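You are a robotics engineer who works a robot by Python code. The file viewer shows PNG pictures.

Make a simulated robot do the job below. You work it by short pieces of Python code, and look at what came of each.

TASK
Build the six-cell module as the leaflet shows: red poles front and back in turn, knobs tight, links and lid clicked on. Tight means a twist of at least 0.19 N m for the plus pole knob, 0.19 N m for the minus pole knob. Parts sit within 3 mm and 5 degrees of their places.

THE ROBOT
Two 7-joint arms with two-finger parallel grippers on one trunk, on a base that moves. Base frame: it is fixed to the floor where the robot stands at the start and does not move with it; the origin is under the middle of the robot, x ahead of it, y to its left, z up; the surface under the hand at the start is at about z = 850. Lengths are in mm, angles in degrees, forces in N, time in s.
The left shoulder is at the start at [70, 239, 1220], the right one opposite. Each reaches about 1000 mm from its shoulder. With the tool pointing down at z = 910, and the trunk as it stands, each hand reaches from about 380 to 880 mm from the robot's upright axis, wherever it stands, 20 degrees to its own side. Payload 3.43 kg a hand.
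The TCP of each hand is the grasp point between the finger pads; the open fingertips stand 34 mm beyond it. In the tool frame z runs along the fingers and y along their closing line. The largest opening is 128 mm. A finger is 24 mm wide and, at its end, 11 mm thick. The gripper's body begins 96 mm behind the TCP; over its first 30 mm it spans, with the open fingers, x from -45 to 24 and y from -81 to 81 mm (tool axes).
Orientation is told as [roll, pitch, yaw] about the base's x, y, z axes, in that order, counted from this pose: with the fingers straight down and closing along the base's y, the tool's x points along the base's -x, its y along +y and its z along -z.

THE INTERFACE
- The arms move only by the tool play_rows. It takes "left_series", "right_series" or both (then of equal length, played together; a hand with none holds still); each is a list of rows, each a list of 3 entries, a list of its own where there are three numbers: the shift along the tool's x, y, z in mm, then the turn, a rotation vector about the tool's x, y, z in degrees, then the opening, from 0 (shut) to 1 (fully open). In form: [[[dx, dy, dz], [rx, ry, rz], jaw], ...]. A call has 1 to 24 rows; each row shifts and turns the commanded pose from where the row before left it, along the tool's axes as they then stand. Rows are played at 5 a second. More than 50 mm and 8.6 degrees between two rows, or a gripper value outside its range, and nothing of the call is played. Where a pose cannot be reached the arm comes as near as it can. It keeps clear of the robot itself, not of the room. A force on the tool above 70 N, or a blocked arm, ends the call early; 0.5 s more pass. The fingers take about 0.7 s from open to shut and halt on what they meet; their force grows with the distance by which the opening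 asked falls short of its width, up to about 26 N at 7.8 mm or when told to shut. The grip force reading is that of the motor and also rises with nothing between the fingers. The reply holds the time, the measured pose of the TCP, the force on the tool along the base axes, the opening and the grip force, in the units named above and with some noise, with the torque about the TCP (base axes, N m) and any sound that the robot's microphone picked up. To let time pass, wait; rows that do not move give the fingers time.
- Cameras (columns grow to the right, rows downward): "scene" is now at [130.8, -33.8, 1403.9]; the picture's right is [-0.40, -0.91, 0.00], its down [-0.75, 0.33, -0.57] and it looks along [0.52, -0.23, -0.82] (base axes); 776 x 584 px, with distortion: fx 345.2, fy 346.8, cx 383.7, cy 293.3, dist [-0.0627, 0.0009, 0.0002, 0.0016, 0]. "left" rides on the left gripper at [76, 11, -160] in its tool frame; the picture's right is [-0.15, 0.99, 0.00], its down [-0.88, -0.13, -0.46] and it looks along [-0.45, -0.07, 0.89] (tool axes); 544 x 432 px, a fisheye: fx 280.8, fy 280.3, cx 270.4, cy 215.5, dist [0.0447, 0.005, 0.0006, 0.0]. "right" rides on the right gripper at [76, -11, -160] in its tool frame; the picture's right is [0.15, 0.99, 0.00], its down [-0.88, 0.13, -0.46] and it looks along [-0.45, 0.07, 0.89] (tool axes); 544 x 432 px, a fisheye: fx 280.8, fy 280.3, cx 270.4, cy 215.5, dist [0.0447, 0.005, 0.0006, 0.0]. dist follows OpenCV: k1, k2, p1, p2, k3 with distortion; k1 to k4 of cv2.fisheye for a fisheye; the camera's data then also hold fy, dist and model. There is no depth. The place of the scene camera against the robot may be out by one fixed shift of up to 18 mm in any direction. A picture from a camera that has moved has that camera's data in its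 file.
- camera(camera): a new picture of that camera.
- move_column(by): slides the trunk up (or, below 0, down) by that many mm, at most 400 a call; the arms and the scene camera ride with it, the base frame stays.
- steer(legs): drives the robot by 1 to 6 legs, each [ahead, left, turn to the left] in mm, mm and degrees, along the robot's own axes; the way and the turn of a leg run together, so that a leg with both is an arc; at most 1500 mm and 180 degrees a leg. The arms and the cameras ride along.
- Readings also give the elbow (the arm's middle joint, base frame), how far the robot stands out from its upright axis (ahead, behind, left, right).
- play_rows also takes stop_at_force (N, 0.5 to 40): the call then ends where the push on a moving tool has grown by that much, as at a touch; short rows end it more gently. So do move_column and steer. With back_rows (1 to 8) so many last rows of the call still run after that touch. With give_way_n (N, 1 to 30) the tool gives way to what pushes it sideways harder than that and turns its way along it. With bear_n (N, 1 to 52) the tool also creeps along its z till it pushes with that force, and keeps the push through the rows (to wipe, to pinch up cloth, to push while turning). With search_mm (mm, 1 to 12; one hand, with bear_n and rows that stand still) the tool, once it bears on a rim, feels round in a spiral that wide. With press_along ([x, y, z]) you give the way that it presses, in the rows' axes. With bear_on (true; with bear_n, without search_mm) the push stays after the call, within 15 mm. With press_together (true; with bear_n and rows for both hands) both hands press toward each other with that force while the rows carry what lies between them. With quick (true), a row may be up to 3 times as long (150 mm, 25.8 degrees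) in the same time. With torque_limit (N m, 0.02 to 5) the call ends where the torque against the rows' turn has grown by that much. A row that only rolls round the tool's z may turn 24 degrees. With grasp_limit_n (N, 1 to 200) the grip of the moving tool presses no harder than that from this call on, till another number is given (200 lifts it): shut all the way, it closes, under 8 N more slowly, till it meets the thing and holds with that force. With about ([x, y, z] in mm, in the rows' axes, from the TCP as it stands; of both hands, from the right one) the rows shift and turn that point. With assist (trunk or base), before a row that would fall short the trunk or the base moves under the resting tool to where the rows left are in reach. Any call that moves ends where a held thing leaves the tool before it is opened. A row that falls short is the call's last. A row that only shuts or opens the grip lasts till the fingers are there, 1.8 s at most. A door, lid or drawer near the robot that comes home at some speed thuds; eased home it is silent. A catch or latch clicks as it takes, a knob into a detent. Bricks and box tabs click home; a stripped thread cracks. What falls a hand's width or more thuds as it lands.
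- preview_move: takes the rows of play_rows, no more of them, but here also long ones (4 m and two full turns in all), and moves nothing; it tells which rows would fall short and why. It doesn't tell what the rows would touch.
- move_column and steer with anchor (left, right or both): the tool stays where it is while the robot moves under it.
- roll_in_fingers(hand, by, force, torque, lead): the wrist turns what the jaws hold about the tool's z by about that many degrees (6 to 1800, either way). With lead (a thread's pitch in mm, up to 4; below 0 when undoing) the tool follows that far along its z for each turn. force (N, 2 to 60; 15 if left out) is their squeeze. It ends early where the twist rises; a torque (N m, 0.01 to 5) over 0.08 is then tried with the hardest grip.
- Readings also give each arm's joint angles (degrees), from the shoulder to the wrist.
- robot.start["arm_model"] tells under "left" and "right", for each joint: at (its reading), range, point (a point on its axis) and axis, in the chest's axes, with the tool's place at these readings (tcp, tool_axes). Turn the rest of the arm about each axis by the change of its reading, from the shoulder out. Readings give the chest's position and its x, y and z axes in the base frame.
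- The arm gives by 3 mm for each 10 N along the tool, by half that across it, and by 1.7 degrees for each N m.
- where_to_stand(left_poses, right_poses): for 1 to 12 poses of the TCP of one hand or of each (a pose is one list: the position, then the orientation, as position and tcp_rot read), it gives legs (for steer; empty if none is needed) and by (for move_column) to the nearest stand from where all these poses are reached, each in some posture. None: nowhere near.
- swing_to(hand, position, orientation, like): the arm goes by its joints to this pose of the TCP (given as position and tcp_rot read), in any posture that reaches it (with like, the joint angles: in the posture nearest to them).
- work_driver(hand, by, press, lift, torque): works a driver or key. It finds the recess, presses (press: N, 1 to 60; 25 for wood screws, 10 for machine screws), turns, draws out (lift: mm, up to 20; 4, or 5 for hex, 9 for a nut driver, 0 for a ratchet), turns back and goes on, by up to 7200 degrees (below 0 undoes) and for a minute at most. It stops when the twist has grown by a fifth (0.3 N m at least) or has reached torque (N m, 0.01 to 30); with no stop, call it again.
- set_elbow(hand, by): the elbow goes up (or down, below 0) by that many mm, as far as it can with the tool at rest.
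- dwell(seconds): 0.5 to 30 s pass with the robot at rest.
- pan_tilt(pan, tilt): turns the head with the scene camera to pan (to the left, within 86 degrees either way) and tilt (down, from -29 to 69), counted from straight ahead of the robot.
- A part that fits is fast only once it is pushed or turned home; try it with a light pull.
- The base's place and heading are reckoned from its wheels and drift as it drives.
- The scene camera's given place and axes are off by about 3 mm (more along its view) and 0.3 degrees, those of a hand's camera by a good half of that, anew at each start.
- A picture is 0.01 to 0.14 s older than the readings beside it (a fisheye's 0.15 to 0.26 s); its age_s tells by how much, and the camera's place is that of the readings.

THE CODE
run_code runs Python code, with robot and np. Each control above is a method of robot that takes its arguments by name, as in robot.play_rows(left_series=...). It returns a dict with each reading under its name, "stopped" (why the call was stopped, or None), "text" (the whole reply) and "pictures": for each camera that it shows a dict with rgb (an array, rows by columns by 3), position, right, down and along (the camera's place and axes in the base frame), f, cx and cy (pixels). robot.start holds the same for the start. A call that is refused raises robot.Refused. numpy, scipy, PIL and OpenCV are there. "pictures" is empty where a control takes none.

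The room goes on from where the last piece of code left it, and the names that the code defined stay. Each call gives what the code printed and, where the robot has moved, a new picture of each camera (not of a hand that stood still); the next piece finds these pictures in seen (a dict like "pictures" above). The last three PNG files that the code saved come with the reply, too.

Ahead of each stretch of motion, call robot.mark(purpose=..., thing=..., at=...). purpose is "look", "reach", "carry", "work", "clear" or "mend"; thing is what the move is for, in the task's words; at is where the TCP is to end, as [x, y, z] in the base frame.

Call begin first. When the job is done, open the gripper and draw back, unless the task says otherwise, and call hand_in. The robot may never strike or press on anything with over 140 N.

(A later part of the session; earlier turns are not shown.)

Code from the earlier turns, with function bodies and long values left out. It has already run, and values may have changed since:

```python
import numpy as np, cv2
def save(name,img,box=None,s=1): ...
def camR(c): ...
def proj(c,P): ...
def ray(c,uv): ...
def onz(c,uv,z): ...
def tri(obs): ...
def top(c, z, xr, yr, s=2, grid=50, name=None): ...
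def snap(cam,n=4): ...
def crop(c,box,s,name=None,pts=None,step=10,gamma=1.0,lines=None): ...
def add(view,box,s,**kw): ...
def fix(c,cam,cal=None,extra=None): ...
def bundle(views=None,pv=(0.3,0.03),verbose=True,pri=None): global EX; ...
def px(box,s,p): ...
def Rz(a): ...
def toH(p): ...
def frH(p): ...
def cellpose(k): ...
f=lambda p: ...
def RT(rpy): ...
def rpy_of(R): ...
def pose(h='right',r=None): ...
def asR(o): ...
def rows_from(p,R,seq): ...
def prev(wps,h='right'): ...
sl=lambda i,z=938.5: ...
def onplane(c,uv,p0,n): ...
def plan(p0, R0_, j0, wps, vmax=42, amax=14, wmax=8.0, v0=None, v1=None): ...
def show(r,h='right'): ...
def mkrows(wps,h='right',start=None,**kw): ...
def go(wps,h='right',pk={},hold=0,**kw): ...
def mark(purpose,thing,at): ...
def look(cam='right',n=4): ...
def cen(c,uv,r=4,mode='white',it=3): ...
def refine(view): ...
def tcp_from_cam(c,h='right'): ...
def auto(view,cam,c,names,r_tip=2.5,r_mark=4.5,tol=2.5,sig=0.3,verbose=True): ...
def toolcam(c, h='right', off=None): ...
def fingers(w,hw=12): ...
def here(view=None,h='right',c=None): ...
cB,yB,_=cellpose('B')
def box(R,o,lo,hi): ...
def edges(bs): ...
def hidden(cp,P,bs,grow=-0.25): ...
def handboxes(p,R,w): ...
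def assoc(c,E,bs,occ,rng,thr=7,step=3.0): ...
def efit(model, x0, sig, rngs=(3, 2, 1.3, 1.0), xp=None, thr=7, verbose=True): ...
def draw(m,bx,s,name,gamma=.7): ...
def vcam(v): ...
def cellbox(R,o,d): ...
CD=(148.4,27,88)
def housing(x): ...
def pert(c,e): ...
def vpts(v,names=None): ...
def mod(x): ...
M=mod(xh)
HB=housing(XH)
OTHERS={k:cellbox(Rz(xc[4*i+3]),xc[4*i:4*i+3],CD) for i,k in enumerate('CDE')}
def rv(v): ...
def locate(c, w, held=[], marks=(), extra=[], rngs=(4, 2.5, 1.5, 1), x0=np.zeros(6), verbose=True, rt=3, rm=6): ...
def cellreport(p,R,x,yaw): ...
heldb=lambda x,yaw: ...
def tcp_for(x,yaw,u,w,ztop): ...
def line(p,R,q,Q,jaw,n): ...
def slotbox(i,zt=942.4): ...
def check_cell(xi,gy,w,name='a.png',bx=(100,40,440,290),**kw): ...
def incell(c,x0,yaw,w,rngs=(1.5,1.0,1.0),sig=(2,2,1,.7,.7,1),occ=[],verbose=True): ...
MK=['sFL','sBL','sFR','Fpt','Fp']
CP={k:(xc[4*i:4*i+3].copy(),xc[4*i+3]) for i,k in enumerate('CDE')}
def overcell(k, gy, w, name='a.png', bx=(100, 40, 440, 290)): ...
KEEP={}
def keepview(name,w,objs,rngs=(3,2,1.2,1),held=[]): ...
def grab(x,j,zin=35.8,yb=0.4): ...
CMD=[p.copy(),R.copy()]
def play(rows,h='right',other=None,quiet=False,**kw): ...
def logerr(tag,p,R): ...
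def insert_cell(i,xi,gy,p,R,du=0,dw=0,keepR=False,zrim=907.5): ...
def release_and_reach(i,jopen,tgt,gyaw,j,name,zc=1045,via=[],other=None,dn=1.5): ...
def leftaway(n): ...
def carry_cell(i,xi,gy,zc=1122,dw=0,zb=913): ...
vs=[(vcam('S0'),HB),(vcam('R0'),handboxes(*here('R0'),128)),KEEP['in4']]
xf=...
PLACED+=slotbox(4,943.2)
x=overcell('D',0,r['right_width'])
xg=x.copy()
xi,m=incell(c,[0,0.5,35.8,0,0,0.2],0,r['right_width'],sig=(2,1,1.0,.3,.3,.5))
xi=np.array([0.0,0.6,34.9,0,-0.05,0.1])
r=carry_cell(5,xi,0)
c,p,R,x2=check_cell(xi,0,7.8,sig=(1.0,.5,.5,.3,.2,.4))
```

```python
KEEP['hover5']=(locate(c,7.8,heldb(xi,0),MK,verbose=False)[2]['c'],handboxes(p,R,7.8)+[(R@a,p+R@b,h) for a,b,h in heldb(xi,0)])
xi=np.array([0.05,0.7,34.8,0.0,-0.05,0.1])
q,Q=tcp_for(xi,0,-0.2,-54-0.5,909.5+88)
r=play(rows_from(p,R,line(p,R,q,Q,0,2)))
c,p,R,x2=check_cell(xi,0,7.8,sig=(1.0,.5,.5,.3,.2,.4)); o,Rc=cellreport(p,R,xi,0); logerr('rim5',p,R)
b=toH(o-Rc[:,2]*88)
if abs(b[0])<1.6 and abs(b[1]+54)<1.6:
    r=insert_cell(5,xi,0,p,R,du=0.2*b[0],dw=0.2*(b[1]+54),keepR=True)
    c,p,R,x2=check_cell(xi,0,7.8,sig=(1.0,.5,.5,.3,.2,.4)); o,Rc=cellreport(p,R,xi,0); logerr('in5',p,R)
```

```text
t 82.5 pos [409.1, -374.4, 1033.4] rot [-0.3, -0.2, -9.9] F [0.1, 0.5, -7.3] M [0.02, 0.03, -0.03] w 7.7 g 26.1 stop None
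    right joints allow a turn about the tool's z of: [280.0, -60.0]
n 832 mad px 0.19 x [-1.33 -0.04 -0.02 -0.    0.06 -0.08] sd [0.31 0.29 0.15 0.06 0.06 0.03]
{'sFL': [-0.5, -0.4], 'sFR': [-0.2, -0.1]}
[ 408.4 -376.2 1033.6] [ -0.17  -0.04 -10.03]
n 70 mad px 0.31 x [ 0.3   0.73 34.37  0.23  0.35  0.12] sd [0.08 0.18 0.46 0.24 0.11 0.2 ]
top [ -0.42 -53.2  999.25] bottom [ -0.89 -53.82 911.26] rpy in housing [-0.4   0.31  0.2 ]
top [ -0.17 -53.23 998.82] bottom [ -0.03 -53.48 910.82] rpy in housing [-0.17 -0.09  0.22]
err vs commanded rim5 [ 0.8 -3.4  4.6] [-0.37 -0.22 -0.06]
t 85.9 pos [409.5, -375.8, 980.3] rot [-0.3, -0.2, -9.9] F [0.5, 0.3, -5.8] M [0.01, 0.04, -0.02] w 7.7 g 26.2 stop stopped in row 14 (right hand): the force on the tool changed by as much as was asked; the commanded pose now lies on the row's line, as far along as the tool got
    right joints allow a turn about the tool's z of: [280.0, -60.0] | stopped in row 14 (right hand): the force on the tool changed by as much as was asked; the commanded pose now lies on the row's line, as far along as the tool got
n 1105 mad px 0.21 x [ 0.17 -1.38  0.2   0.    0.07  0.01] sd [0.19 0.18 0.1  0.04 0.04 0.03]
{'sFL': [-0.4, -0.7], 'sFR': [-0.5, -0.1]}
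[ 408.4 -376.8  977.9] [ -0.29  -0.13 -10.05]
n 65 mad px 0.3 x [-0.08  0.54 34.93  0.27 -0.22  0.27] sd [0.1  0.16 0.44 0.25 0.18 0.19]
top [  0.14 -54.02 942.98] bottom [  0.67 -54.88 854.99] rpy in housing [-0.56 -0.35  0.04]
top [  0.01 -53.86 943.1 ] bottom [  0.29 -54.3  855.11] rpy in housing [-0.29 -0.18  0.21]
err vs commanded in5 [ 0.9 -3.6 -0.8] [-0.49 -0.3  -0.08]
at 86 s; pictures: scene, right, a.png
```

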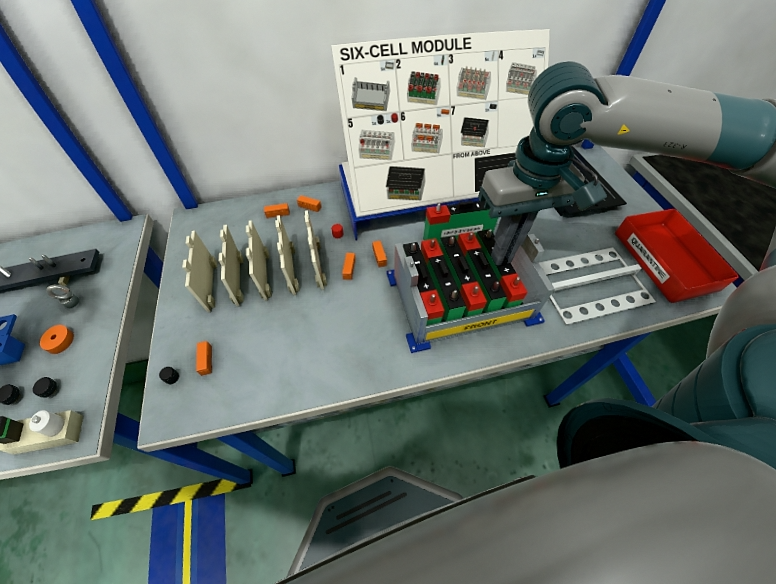

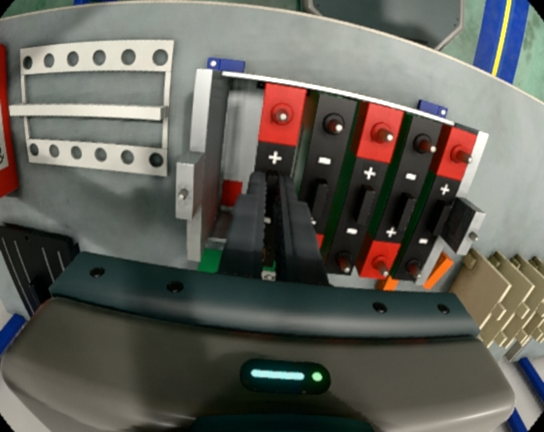

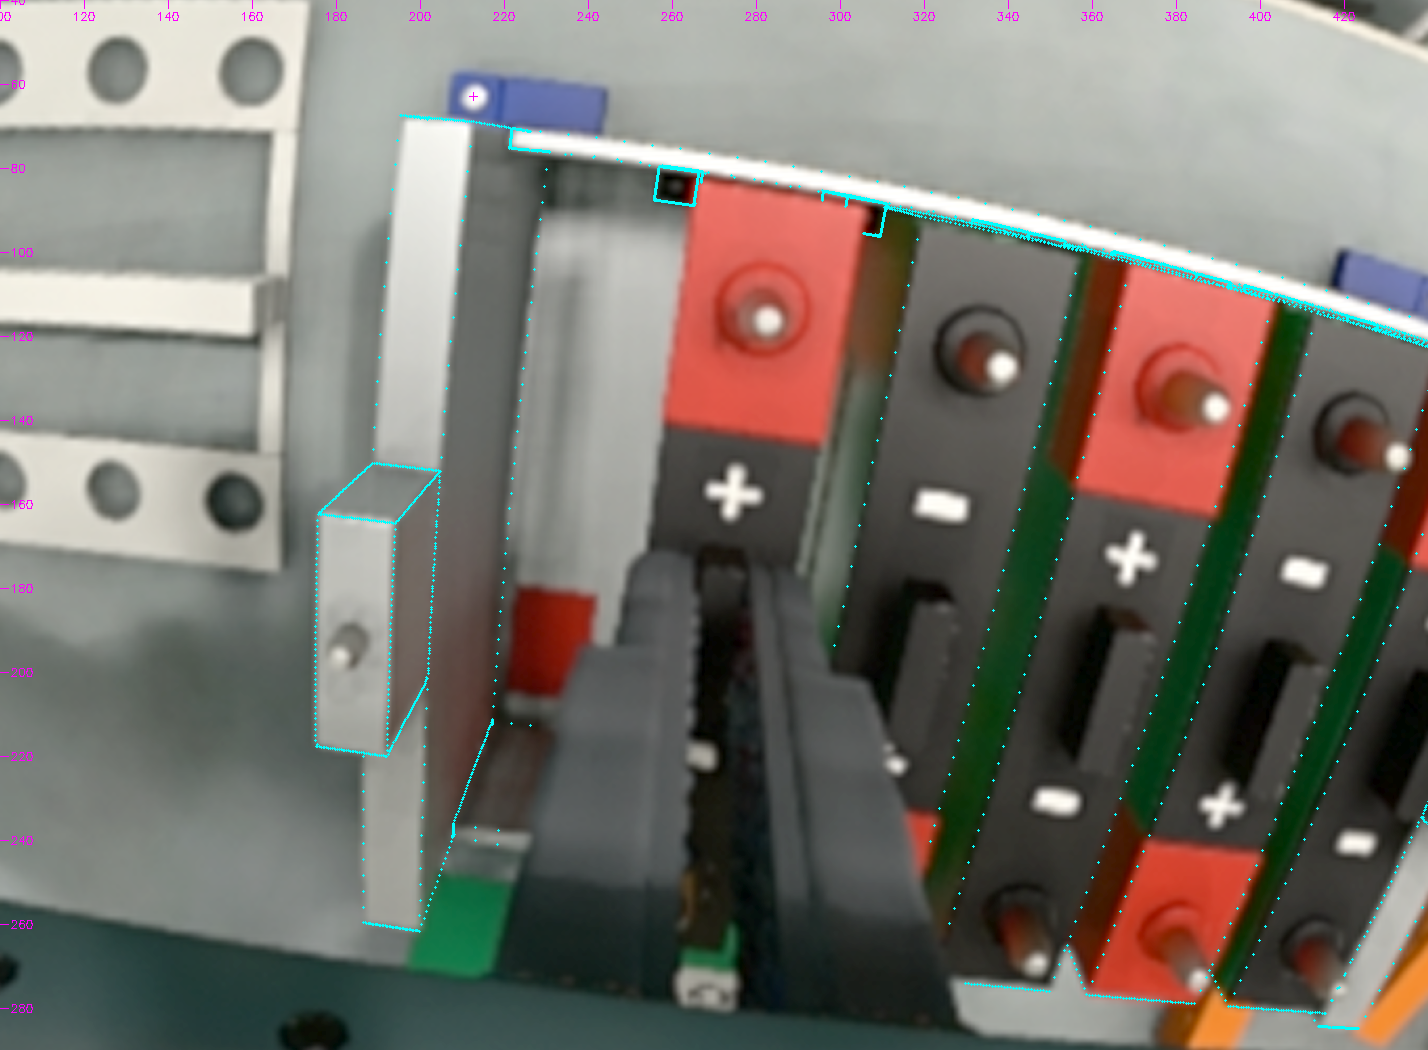

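```python
KEEP['in5']=(locate(c,7.8,heldb(xi,0),MK,verbose=False)[2]['c'],handboxes(p,R,7.8)+[(R@a,p+R@b,h) for a,b,h in heldb(xi,0)])
PLACED+=slotbox(5,943.2)
r=release_and_reach(5,0.14,CP['F'][0]+[1,2,0],CP['F'][1]-90,0.36,'cell 6',zc=1025,dn=1.0)
x=overcell('F',90,r['right_width'])
p,R=keepview('overF',46,OTHERS['F']+HB+PLACED); logerr('overF',p,R); print((CP['F'][0]-p)@R)
```

```text
t 89.0 pos [552.7, -390.4, 1001.4] rot [0.3, -0.1, -12.8] F [0.0, 0.3, 0.2] M [-0.02, 0.0, 0.0] w 45.8 g 0.1 stop None
    right joints allow a turn about the tool's z of: [290.0, -50.0]
n 173 mad px 0.12 x [-0.91 -0.97 60.71  0.26 -0.09 -0.4 ] sd [0.1  0.08 0.26 0.12 0.07 0.07]
prior [-0.58 -2.29 59.92  0.19  0.07  0.03]
n 855 mad px 0.26 x [-1.92 -0.07  0.91 -0.08 -0.12 -0.23] sd [0.19 0.22 0.16 0.06 0.04 0.03]
err vs commanded overF [ 0.1 -2.6 -0.9] [-0.14 -0.2  -0.06]
[-0.34090104 -0.98882988 58.96667186]
at 89 s; pictures: scene, right, a.png
```

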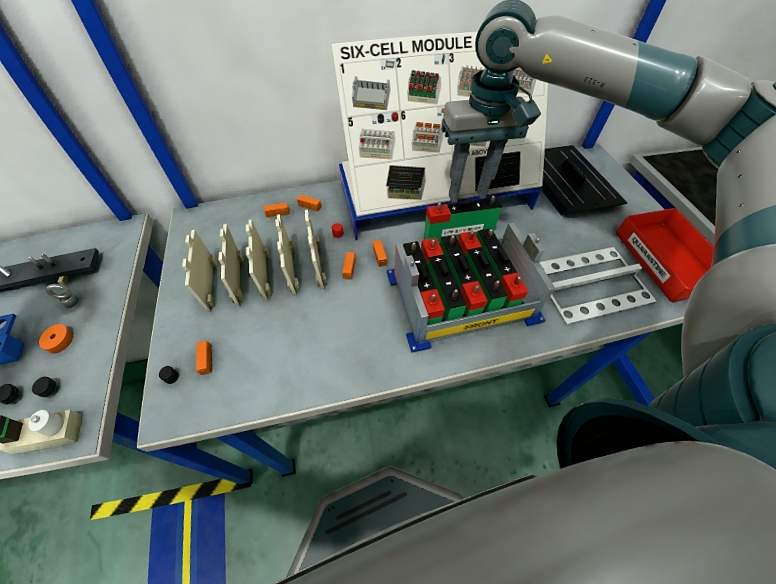

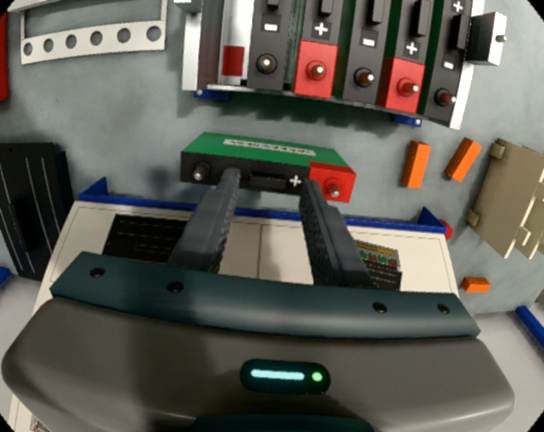

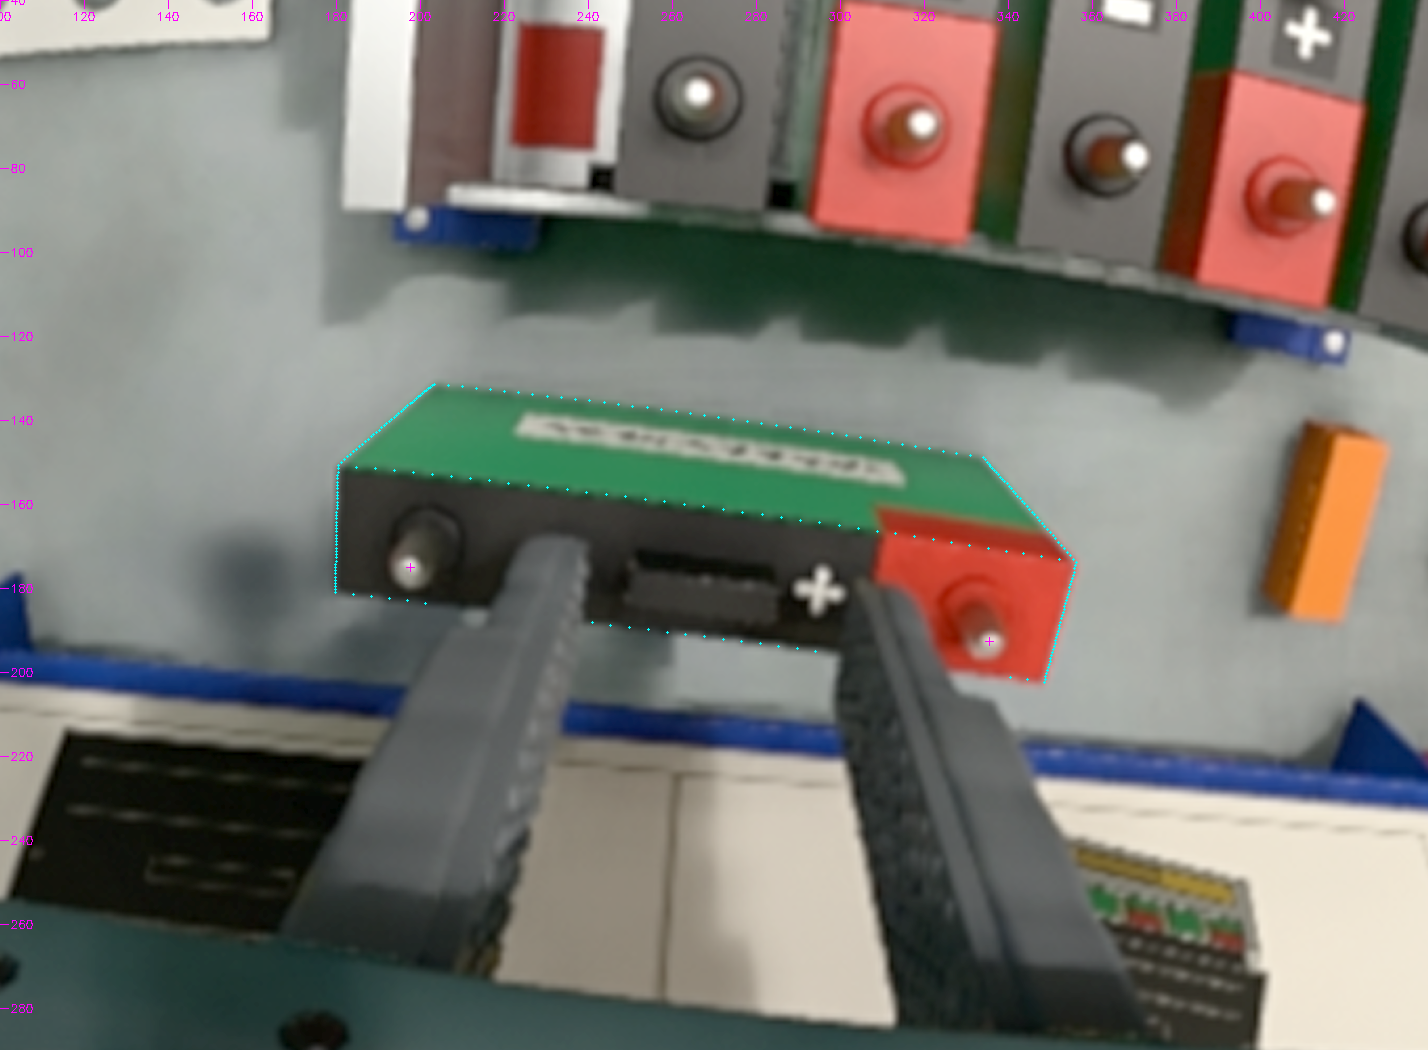

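```python
xg=x.copy(); xg[0]=0.5; xg[1]=-0.7; xg[2]=60.2; xg[3:]=[0,0,-0.1]
r=grab(xg,0.31,zin=36.0)
c=look(); xi,m=incell(c,[-1.4,0.5,35.8,0,0,0.0],90,r['right_width'],sig=(2,1,1.0,.3,.3,.5)); draw(m,(150,110,400,240),4,'a.png');
p,R=keepview('atF',28,OTHERS['F']+HB+PLACED); logerr('atF',p,R)
```

```text
t 90.6 pos [552.3, -392.7, 975.7] rot [0.1, -0.1, -12.4] F [0.6, 1.6, -0.3] M [-0.01, -0.03, -0.13] w 27.4 g 26.3 stop None
    right joints allow a turn about the tool's z of: [290.0, -50.0]
n 179 mad px 0.15 x [-1.01  0.82 36.2   0.23 -0.2  -0.1 ] sd [0.1  0.08 0.23 0.15 0.07 0.07]
n 911 mad px 0.26 x [-1.61 -1.3   0.88 -0.11 -0.06 -0.21] sd [0.14 0.19 0.14 0.05 0.04 0.03]
err vs commanded atF [ 0.5 -4.2 -1.1] [-0.19 -0.16  0.02]
at 91 s; pictures: scene, right, a.png
```

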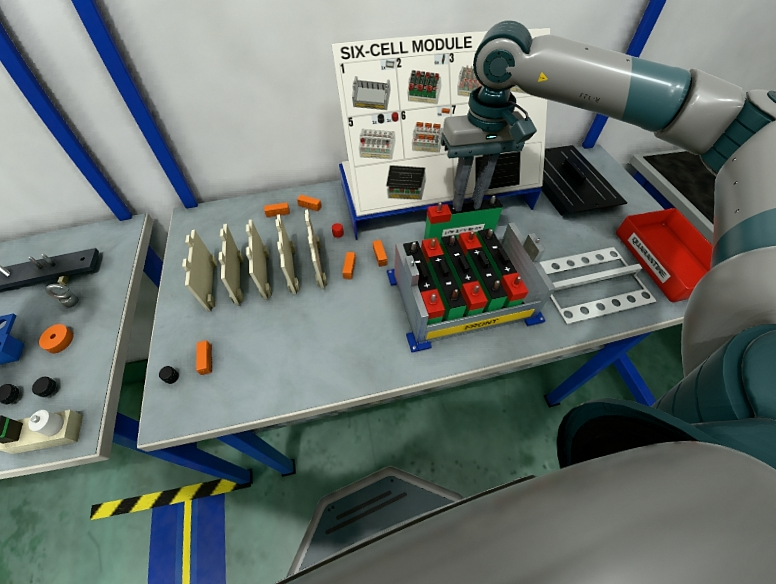

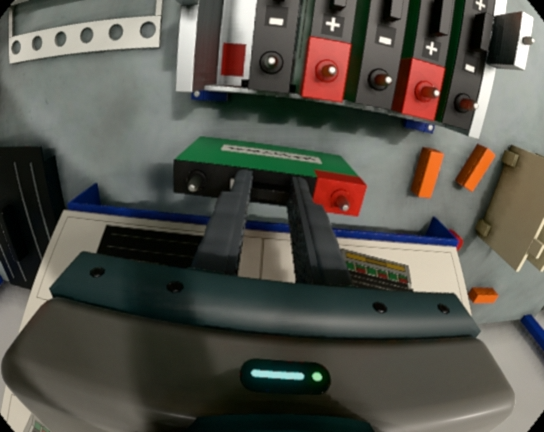

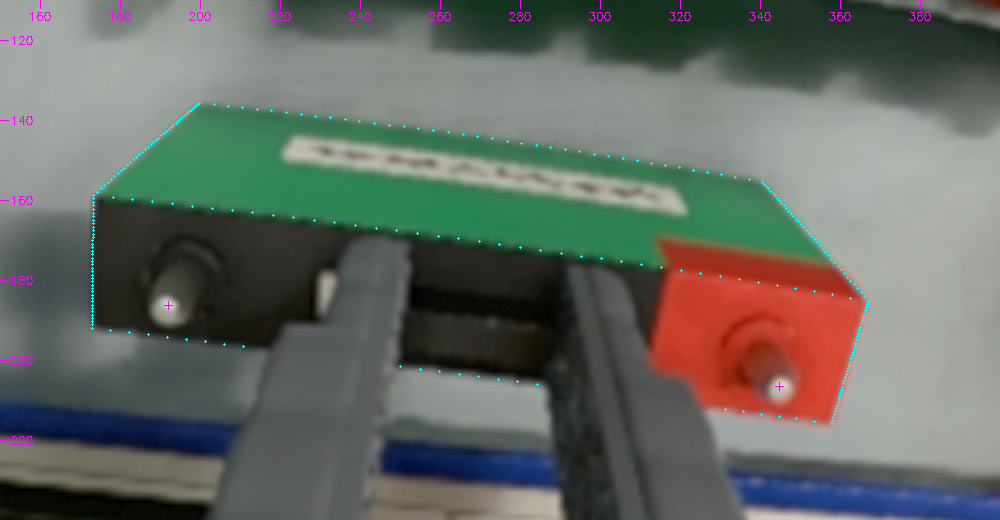

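```python
OTHERS.pop('F'); MK=['sFL','sBL','sFR']
xi=np.array([-1.0,0.6,36.1,0.05,-0.15,-0.1]); BIAS=np.array([0.3,-3.3,-1])
r=carry_cell(6,xi,90,dw=3.3,zb=915)
c,p,R,x2=check_cell(xi,90,27.8,sig=(1.5,.5,.7,.2,.5,.7),bx=(110,0,450,290)); cellreport(p,R,xi,90); logerr('hover6',p,R)
```

```text
t 96.0 pos [403.7, -407.5, 1039.9] rot [0.4, -0.1, -100.2] F [-0.1, -0.1, -8.0] M [0.03, 0.02, -0.05] w 27.9 g 25.6 stop None
    right joints allow a turn about the tool's z of: [190.0, -140.0]
n 557 mad px 0.3 x [-0.29 -2.21  1.18  0.13  0.1  -0.15] sd [0.48 0.31 0.22 0.07 0.08 0.06]
[ 402.4 -407.3 1038.7] [   0.21   -0.29 -100.58]
n 119 mad px 0.25 x [-1.16  0.87 36.06  0.11 -0.28 -0.07] sd [0.11 0.11 0.24 0.15 0.23 0.1 ]
top [   0.5   -86.86 1002.63] bottom [  0.65 -87.74 914.63] rpy in housing [-0.57 -0.1  -0.16]
top [   0.23  -86.7  1002.58] bottom [  0.48 -87.39 914.58] rpy in housing [-0.44 -0.16 -0.13]
err vs commanded hover6 [ 0.4 -3.  -1.4] [-0.44 -0.17 -0.13]
at 96 s; pictures: scene, right, a.png
```

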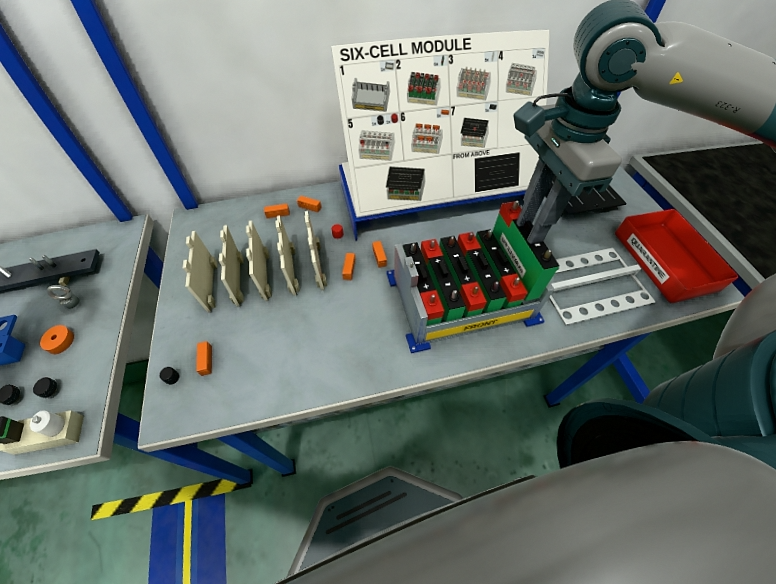

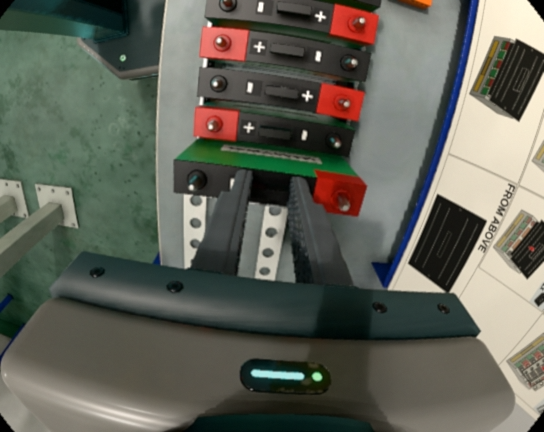

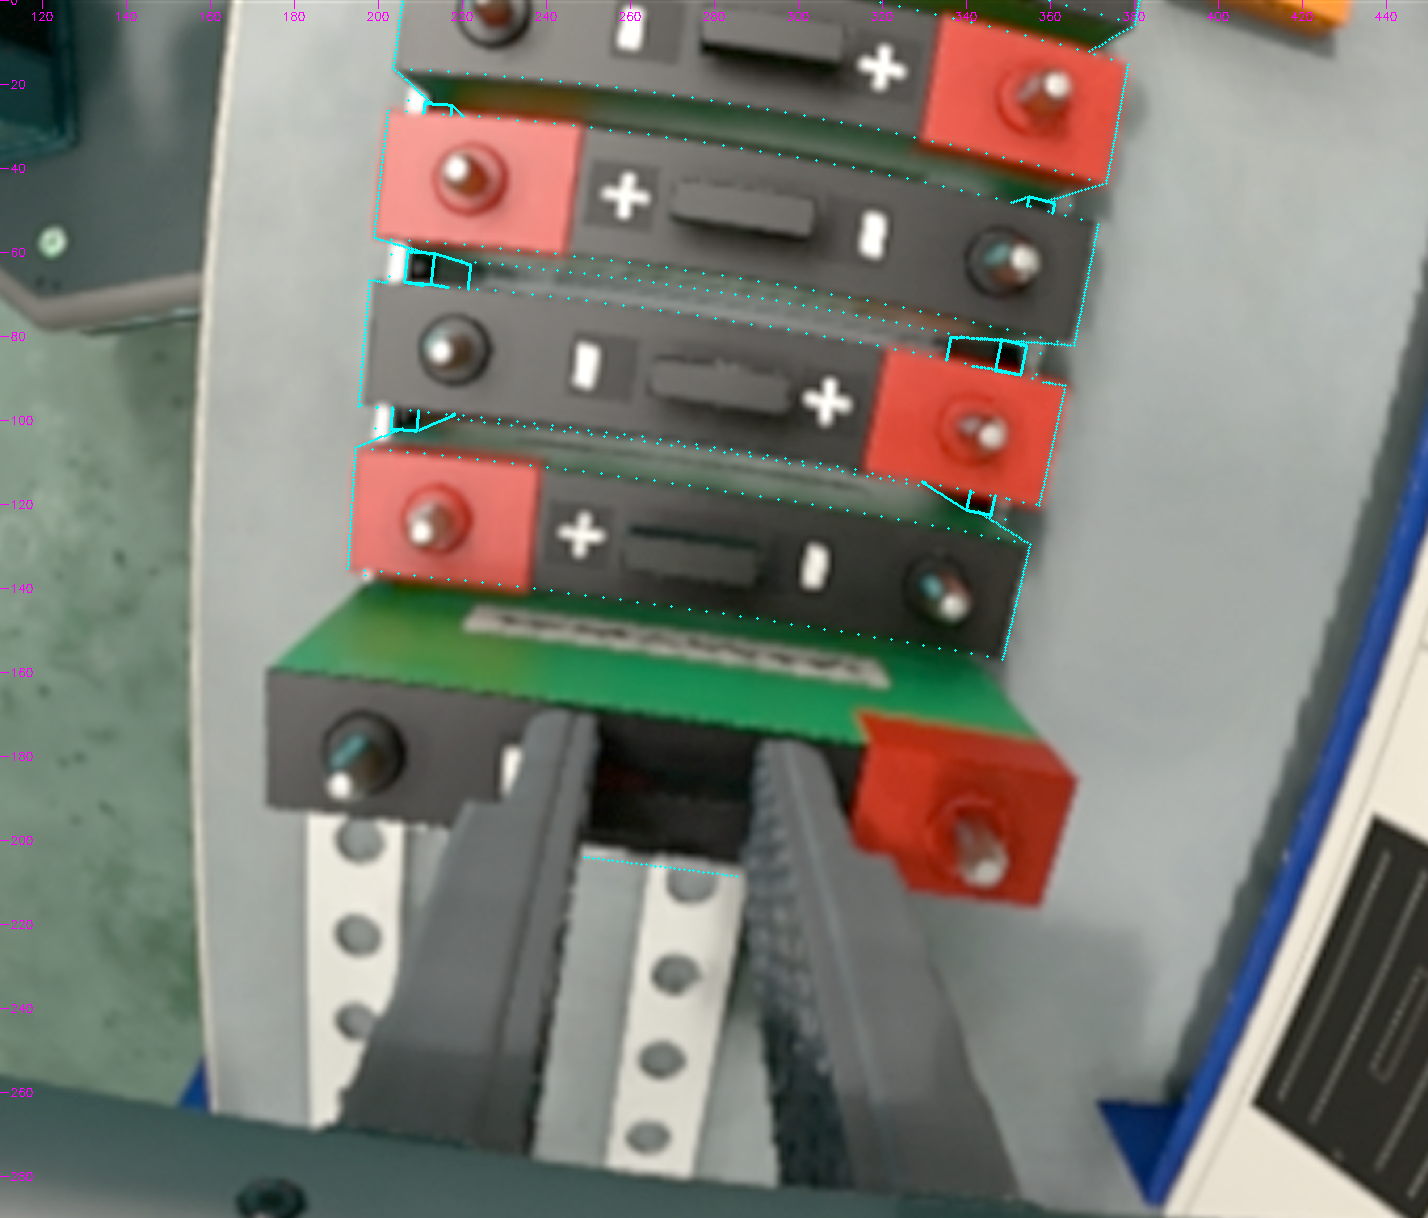

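```python
xi=np.array([-1.1,0.75,36.1,0.05,-0.15,-0.08])
q,Q=tcp_for(xi,90,0.1,-89.5,909.5+88)
r=play(rows_from(p,R,line(p,R,q,Q,0,2)))
c,p,R,x2=check_cell(xi,90,27.8,sig=(1.5,.5,.7,.2,.5,.7),bx=(110,0,450,290)); o,Rc=cellreport(p,R,xi,90); logerr('rim6',p,R)
b=toH(o-Rc[:,2]*88)
if abs(b[0])<1.6 and abs(b[1]+90)<1.6:
    r=insert_cell(6,xi,90,p,R,du=0.2*b[0],dw=0.2*(b[1]+90),keepR=True)
    c,p,R,x2=check_cell(xi,90,27.8,sig=(1.5,.5,.7,.2,.5,.7),bx=(110,0,450,290)); o,Rc=cellreport(p,R,xi,90); logerr('in6',p,R)
```

```text
t 96.8 pos [402.8, -409.5, 1035.7] rot [0.2, 0.2, -100.3] F [0.0, 0.2, -7.8] M [0.01, 0.02, -0.02] w 27.9 g 25.9 stop None
    right joints allow a turn about the tool's z of: [200.0, -140.0]
n 527 mad px 0.28 x [-0.82 -0.44 -0.92  0.15  0.13 -0.17] sd [0.48 0.32 0.23 0.07 0.08 0.06]
[ 401.2 -409.1 1035.3] [   0.28    0.21 -100.58]
n 117 mad px 0.25 x [-1.15  0.92 36.16  0.1  -0.23 -0.05] sd [0.1  0.11 0.24 0.15 0.23 0.1 ]
top [ -0.22 -88.45 999.13] bottom [  0.05 -88.47 911.13] rpy in housing [-0.01 -0.17 -0.18]
top [ -0.39 -88.4  999.19] bottom [ -0.04 -88.3  911.19] rpy in housing [ 0.06 -0.23 -0.15]
err vs commanded rim6 [-0.2 -2.   0.3] [-0.38 -0.39 -0.28]
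at 97 s; pictures: scene, right, a.png
```

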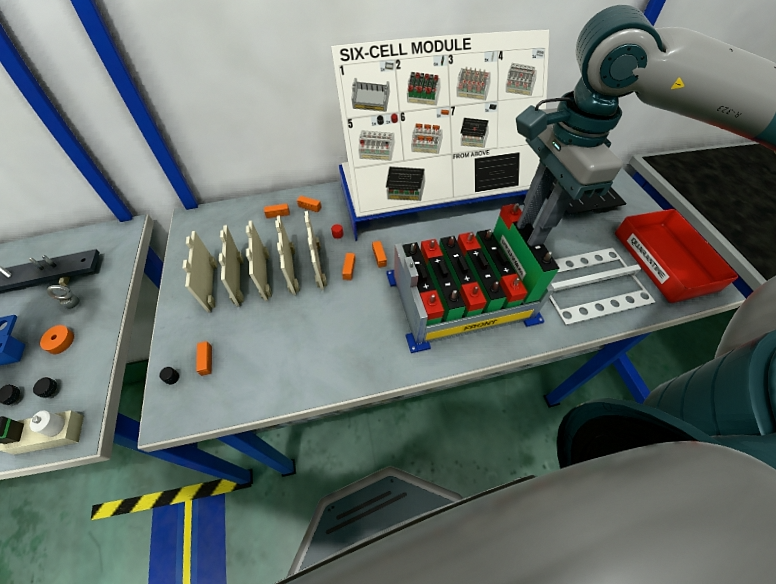

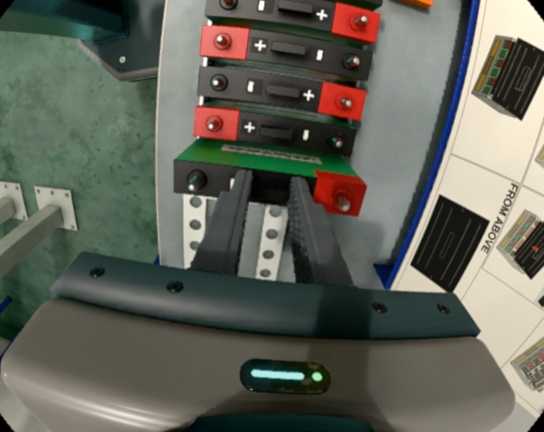

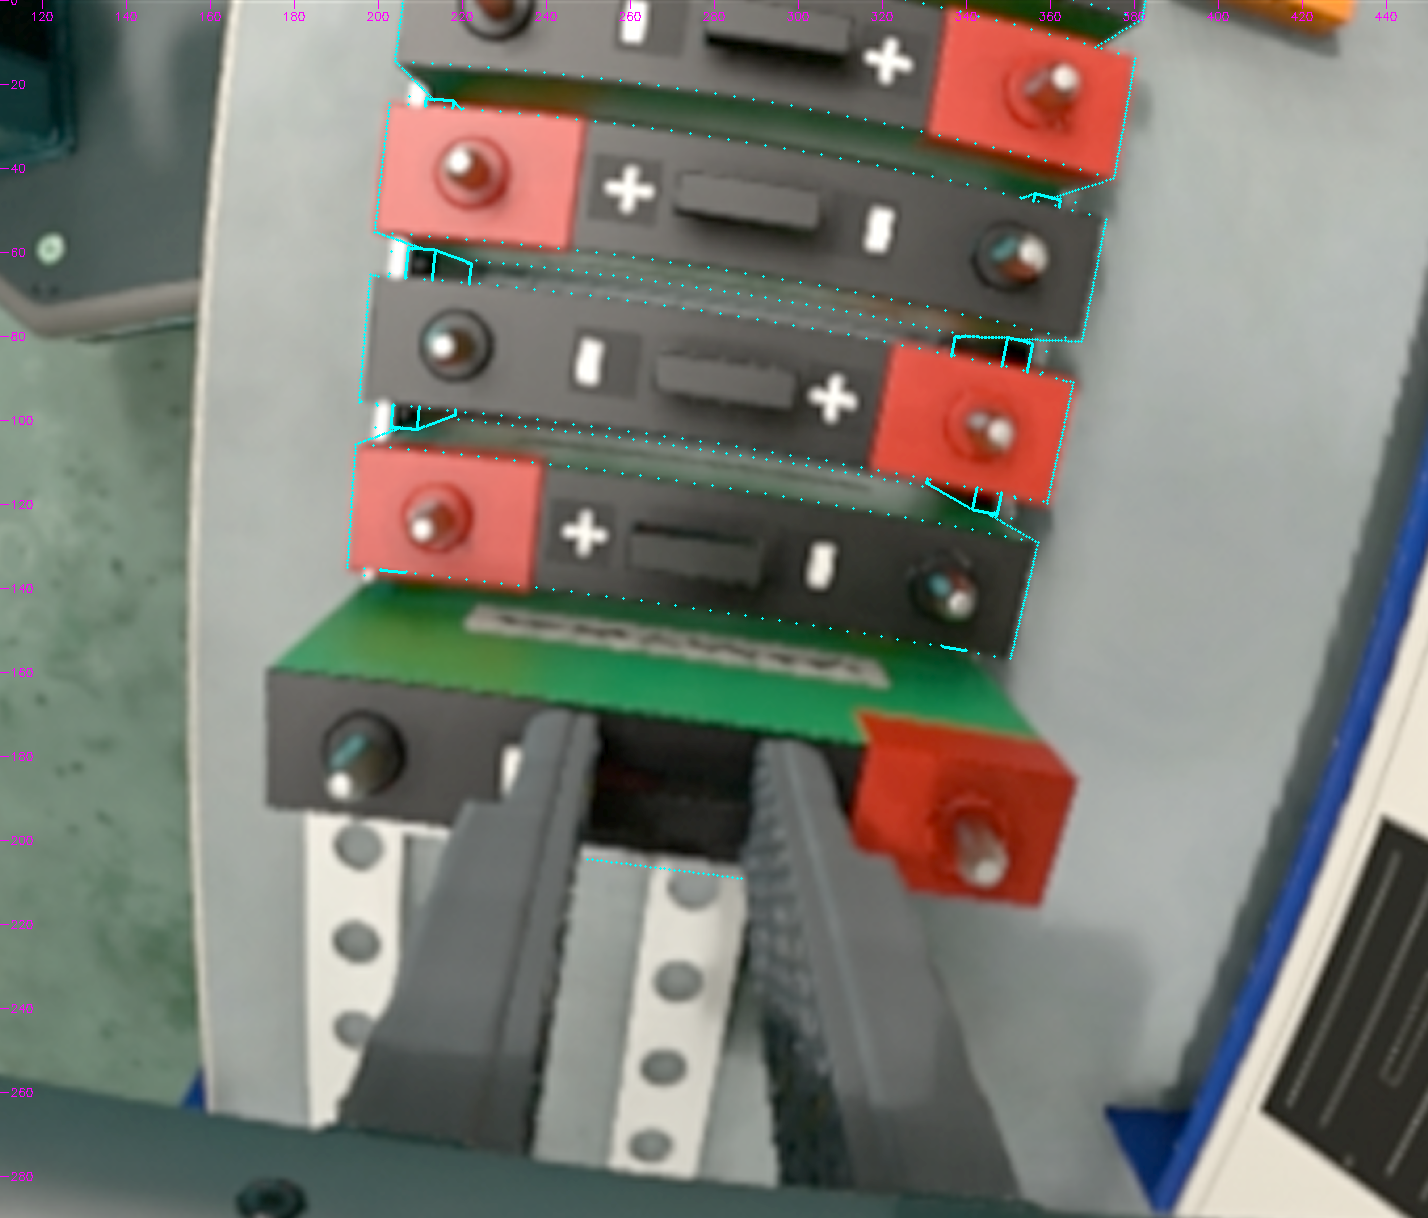

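```python
r=insert_cell(6,xi,90,p,R,du=0,dw=-0.1,keepR=True,zrim=909)
c,p,R,x2=check_cell(xi,90,27.8,sig=(1.5,.5,.7,.2,.5,.7),bx=(110,0,450,290)); o,Rc=cellreport(p,R,xi,90); logerr('in6',p,R)
```

```text
t 100.3 pos [402.3, -410.7, 980.2] rot [0.1, 0.2, -100.3] F [0.5, 0.2, -7.1] M [0.01, 0.09, 0.04] w 27.9 g 25.5 stop stopped in row 14 (right hand): the force on the tool changed by as much as was asked; the commanded pose now lies on the row's line, as far along as the tool got
    right joints allow a turn about the tool's z of: [200.0, -140.0] | stopped in row 14 (right hand): the force on the tool changed by as much as was asked; the commanded pose now lies on the row's line, as far along as the tool got
n 664 mad px 0.29 x [-1.16 -0.61  0.62  0.1   0.05 -0.14] sd [0.37 0.19 0.12 0.05 0.08 0.05]
[ 402.  -410.5  978.7] [   0.2     0.34 -100.51]
n 83 mad px 0.16 x [-1.21  0.66 35.81  0.02 -0.34 -0.29] sd [0.13 0.11 0.26 0.17 0.39 0.14]
top [  0.52 -89.71 942.84] bottom [  0.79 -89.72 854.84] rpy in housing [-0.01 -0.18  0.12]
top [  0.61 -89.6  942.56] bottom [  0.83 -89.31 854.56] rpy in housing [ 0.19 -0.15 -0.08]
err vs commanded in6 [ 0.7 -2.  -0.7] [-0.25 -0.31 -0.21]
at 100 s; pictures: scene, right, a.png
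```

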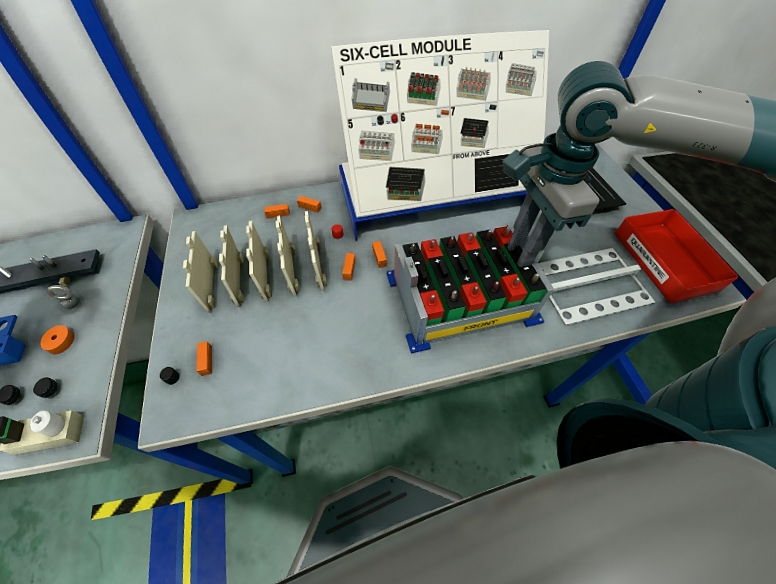

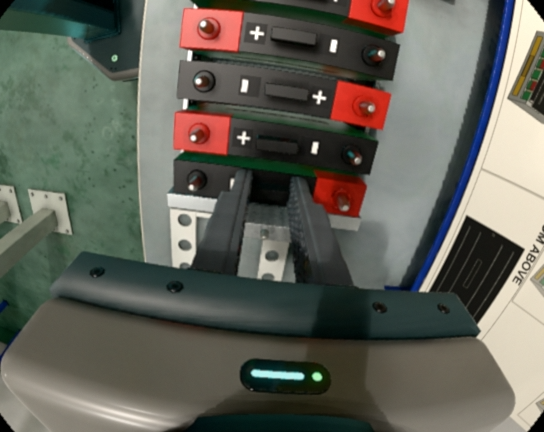

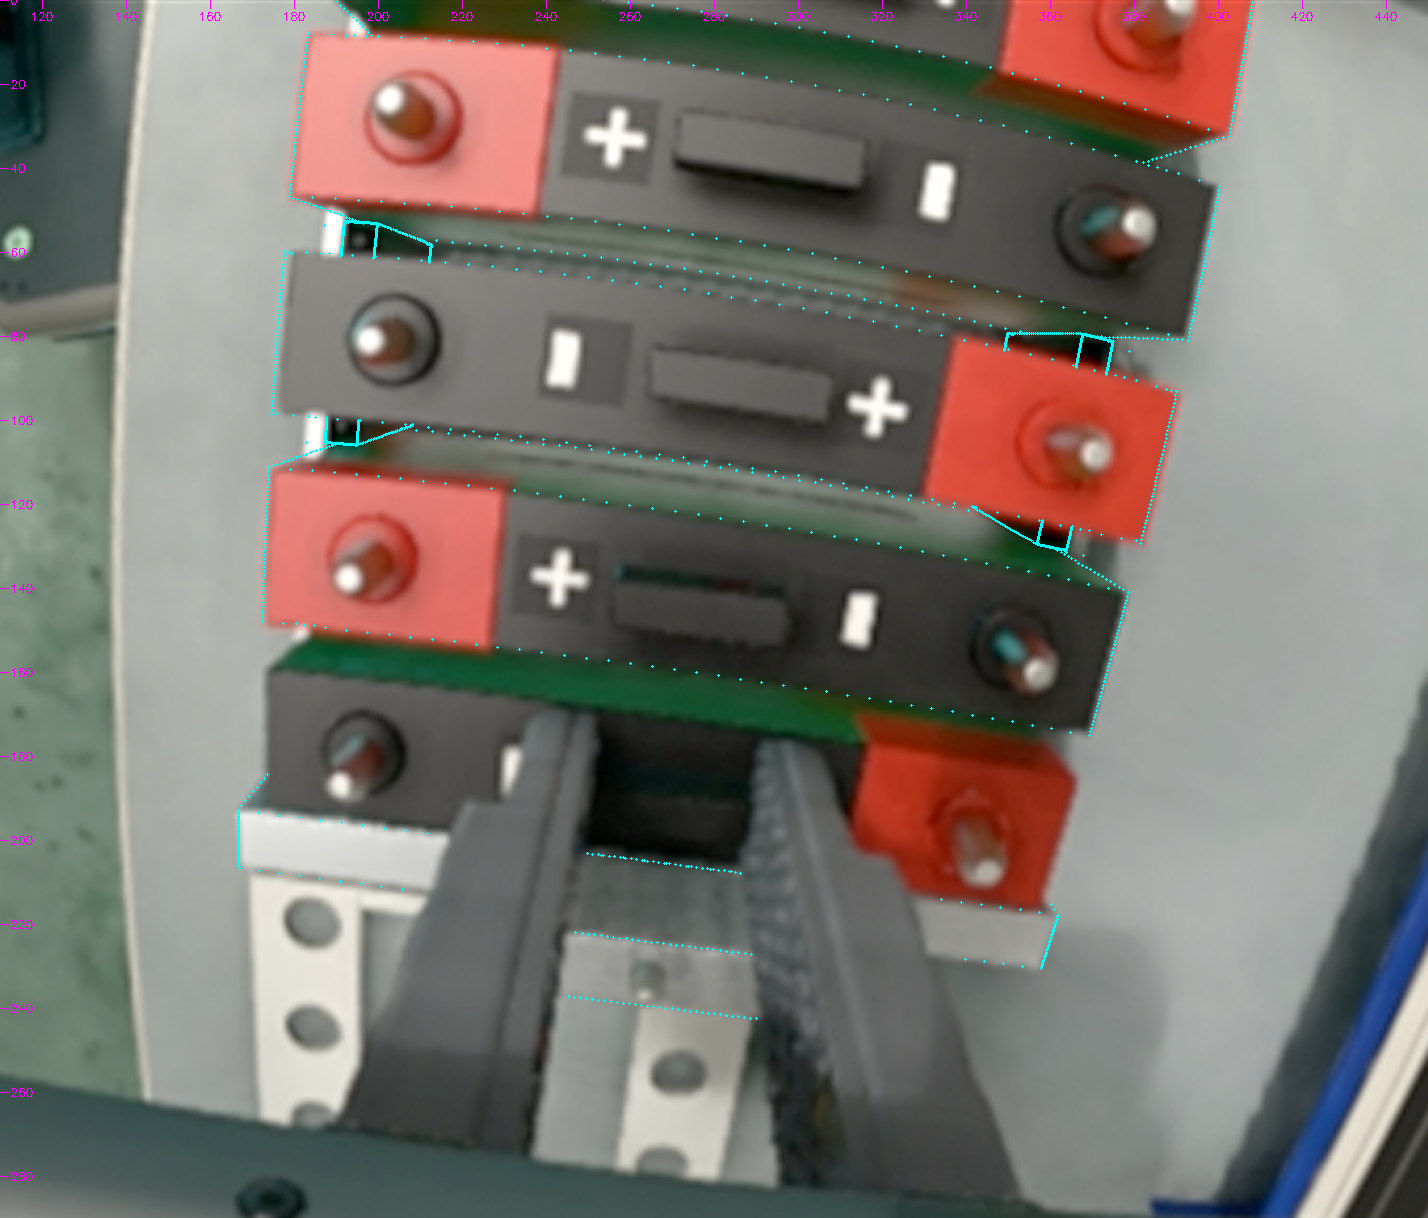

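```python
PLACED+=slotbox(6,943.2)
S=vcam('S0');Ll=vcam('L0')
sp=[((85,712),(130,320),(1140,567),(1161,1067)),((332,661),(350,283),(908,577),(946,1058)),((528,624),(527,250),(738,588),(793,1060)),((752,583),(722,216),(562,602),(629,1058)),((971,541),(917,180),(405,620),(483,1057))]
x0=[]
for a,b,c_,d in sp:
    n,e1=tri([(S,px((175,185),7,a)),(Ll,px((0,0),5.5,c_))]); f,e2=tri([(S,px((175,185),7,b)),(Ll,px((0,0),5.5,d))])
    m_=(n+f)/2; d_=f-n; print(m_.round(1),np.linalg.norm(d_).round(1),np.degrees(np.arctan2(d_[1],d_[0])).round(1),e1,e2); x0+=[m_[0],m_[1],np.degrees(np.arctan2(d_[1],d_[0]))]
for a,b in (((66,568),(1134,693)),((70,525),(1134,767))): print((tri([(S,px((175,185),7,a)),(Ll,px((0,0),5.5,b))])[0]-[x0[0],x0[1],0])@Rz(x0[2]))
def spacer(R,o,d):
    # o: middle of the plate's top edge; d: half length, thickness, height, tab inner, tab outer, tab height
    a,t,h,u1,u2,ht=d
    return [box(R,o,(-a,-t/2,-h),(a,t/2,0)),box(R,o,(u1,-t/2,0),(u2,t/2,ht)),box(R,o,(-u2,-t/2,0),(-u1,t/2,ht))]
Aold=cellbox(Rz(CP['A'][1]),CP['A'][0],CD); Bold=cellbox(Rz(yB),cB,CD)
vs=[(vcam('S4'),[]),(vcam('L0'),handboxes(*here('L0','left'),128)),(vcam('R4'),[]),(vcam('R5'),[])]+[KEEP[k] for k in ('overC','atC','overA','atA','overD')]
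def mod(x):
    bs=sum([spacer(Rz(x[3*i+2]),[x[3*i],x[3*i+1],x[15]],x[16:22]) for i in range(5)],[])
    return [dict(c=pert(c_,x[22+6*j:28+6*j]),bs=bs,occ=o_) for j,(c_,o_) in enumerate(vs)]
xs=efit(mod,np.r_[x0,938,66,6.5,88,19,36,13,np.zeros(6*len(vs))],[2,2,1]*5+[3,2,1,3,2,2,3]+[.6,.6,.6,.08,.08,.08]*len(vs),rngs=(3,2,1.2,1))
M=mod(xs); draw(M[6],(60,0,400,160),4.5,'a.png'); draw(M[5],(330,40,544,300),5,'b.png');
```

```text
[648.  126.6 935.4] 136.6 -10.3 [array([-0.,  0.]), array([-0.,  0.])] [array([-0.1,  0.2]), array([-0.2,  0.2])]
[636.   66.4 936.6] 133.6 -10.7 [array([ 0., -0.]), array([ 0., -0.])] [array([ 0. , -0.1]), array([ 0.1, -0.1])]
[628.3  18.6 935.8] 135.5 -10.8 [array([ 0.1, -0.1]), array([ 0.1, -0.1])] [array([ 0. , -0.1]), array([ 0. , -0.1])]
[618.  -35.6 935.9] 135.2 -10.6 [array([ 0. , -0.1]), array([ 0.1, -0.1])] [array([ 0.1, -0.2]), array([ 0.1, -0.2])]
[608.4 -89.9 935.8] 135.5 -10.6 [array([ 0., -0.]), array([ 0., -0.])] [array([-0.,  0.]), array([-0.,  0.])]
[-37.7354888    0.32377825 953.01316285]
[-20.08048894   0.6323783  951.14851206]
Traceback (most recent call last):
  File "code48", line 15, in <module>
    vs=[(vcam('S4'),[]),(vcam('L0'),handboxes(*here('L0','left'),128)),(vcam('R4'),[]),(vcam('R5'),[])]+[KEEP[k] for k in ('overC','atC','overA','atA','overD')]
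                                                                                        ~~~~^^^^^^
  File "code18", line 67, in vcam
    def vcam(v): return fix(V[v][1],V[v][0],None,EX[v])
                            ~^^^
KeyError: 'R5'
at 100 s; pictures: none, as the robot has not moved
```

```python
vs=[(vcam('S4'),[]),(vcam('L0'),handboxes(*here('L0','left'),128)),(vcam('R4'),[]),(vcam('R1'),handboxes(*here('R1'),46)+Bold)]+[KEEP[k] for k in ('overC','atC','overA','atA','overD')]
def mod(x):
    bs=sum([spacer(Rz(x[3*i+2]),[x[3*i],x[3*i+1],x[15]],x[16:22]) for i in range(5)],[])
    return [dict(c=pert(c_,x[22+6*j:28+6*j]),bs=bs,occ=o_) for j,(c_,o_) in enumerate(vs)]
xs=efit(mod,np.r_[x0,936,67.5,6.5,86,20,38,15,np.zeros(6*len(vs))],[2,2,1]*5+[3,2,1,3,2,2,3]+[.6,.6,.6,.08,.08,.08]*len(vs),rngs=(3,2,1.2,1))
M=mod(xs); draw(M[6],(60,0,400,160),4.5,'a.png'); draw(M[5],(330,40,544,300),5,'b.png');
```

```text
n 3057 mad px 0.21 x [647.68 127.41 -10.29 636.36  66.94 -10.32 627.28  19.37 -10.24 617.09 -34.52 -10.28 607.68 -88.64 -10.26 937.51  67.23   6.38  92.53  20.33  37.94  14.32
  -0.17   0.26   0.37   0.11   0.08  -0.07   0.21   0.1   -0.22   0.01  -0.     0.02  -0.29  -0.28   0.04  -0.17   0.03   0.05   0.56  -0.09   0.07  -0.03
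  -0.04   0.02  -0.38  -0.03  -0.43  -0.03  -0.03  -0.05  -0.35   0.33  -0.62  -0.1   -0.05  -0.12  -0.65   0.47   0.35   0.09   0.09   0.13  -0.94   0.51
   0.52   0.13  -0.     0.1   -0.     0.03   0.38   0.02  -0.01  -0.04] sd [0.32 0.25 0.06 0.31 0.23 0.05 0.31 0.24 0.06 0.3  0.27 0.07 0.31 0.31 0.09 0.4  0.12 0.03 0.35 0.09 0.12 0.1  0.5  0.52 0.51 0.05 0.04 0.06 0.41 0.47 0.45
 0.06 0.05 0.06 0.46 0.49 0.5  0.06 0.07 0.07 0.38 0.41 0.41 0.07 0.06 0.07 0.35 0.35 0.31 0.06 0.06 0.05 0.33 0.33 0.3  0.06 0.06 0.05 0.3  0.34 0.3  0.07
 0.05 0.05 0.28 0.32 0.31 0.07 0.05 0.05 0.43 0.4  0.41 0.06 0.06 0.06]
at 100 s; pictures: a.png, b.png
```

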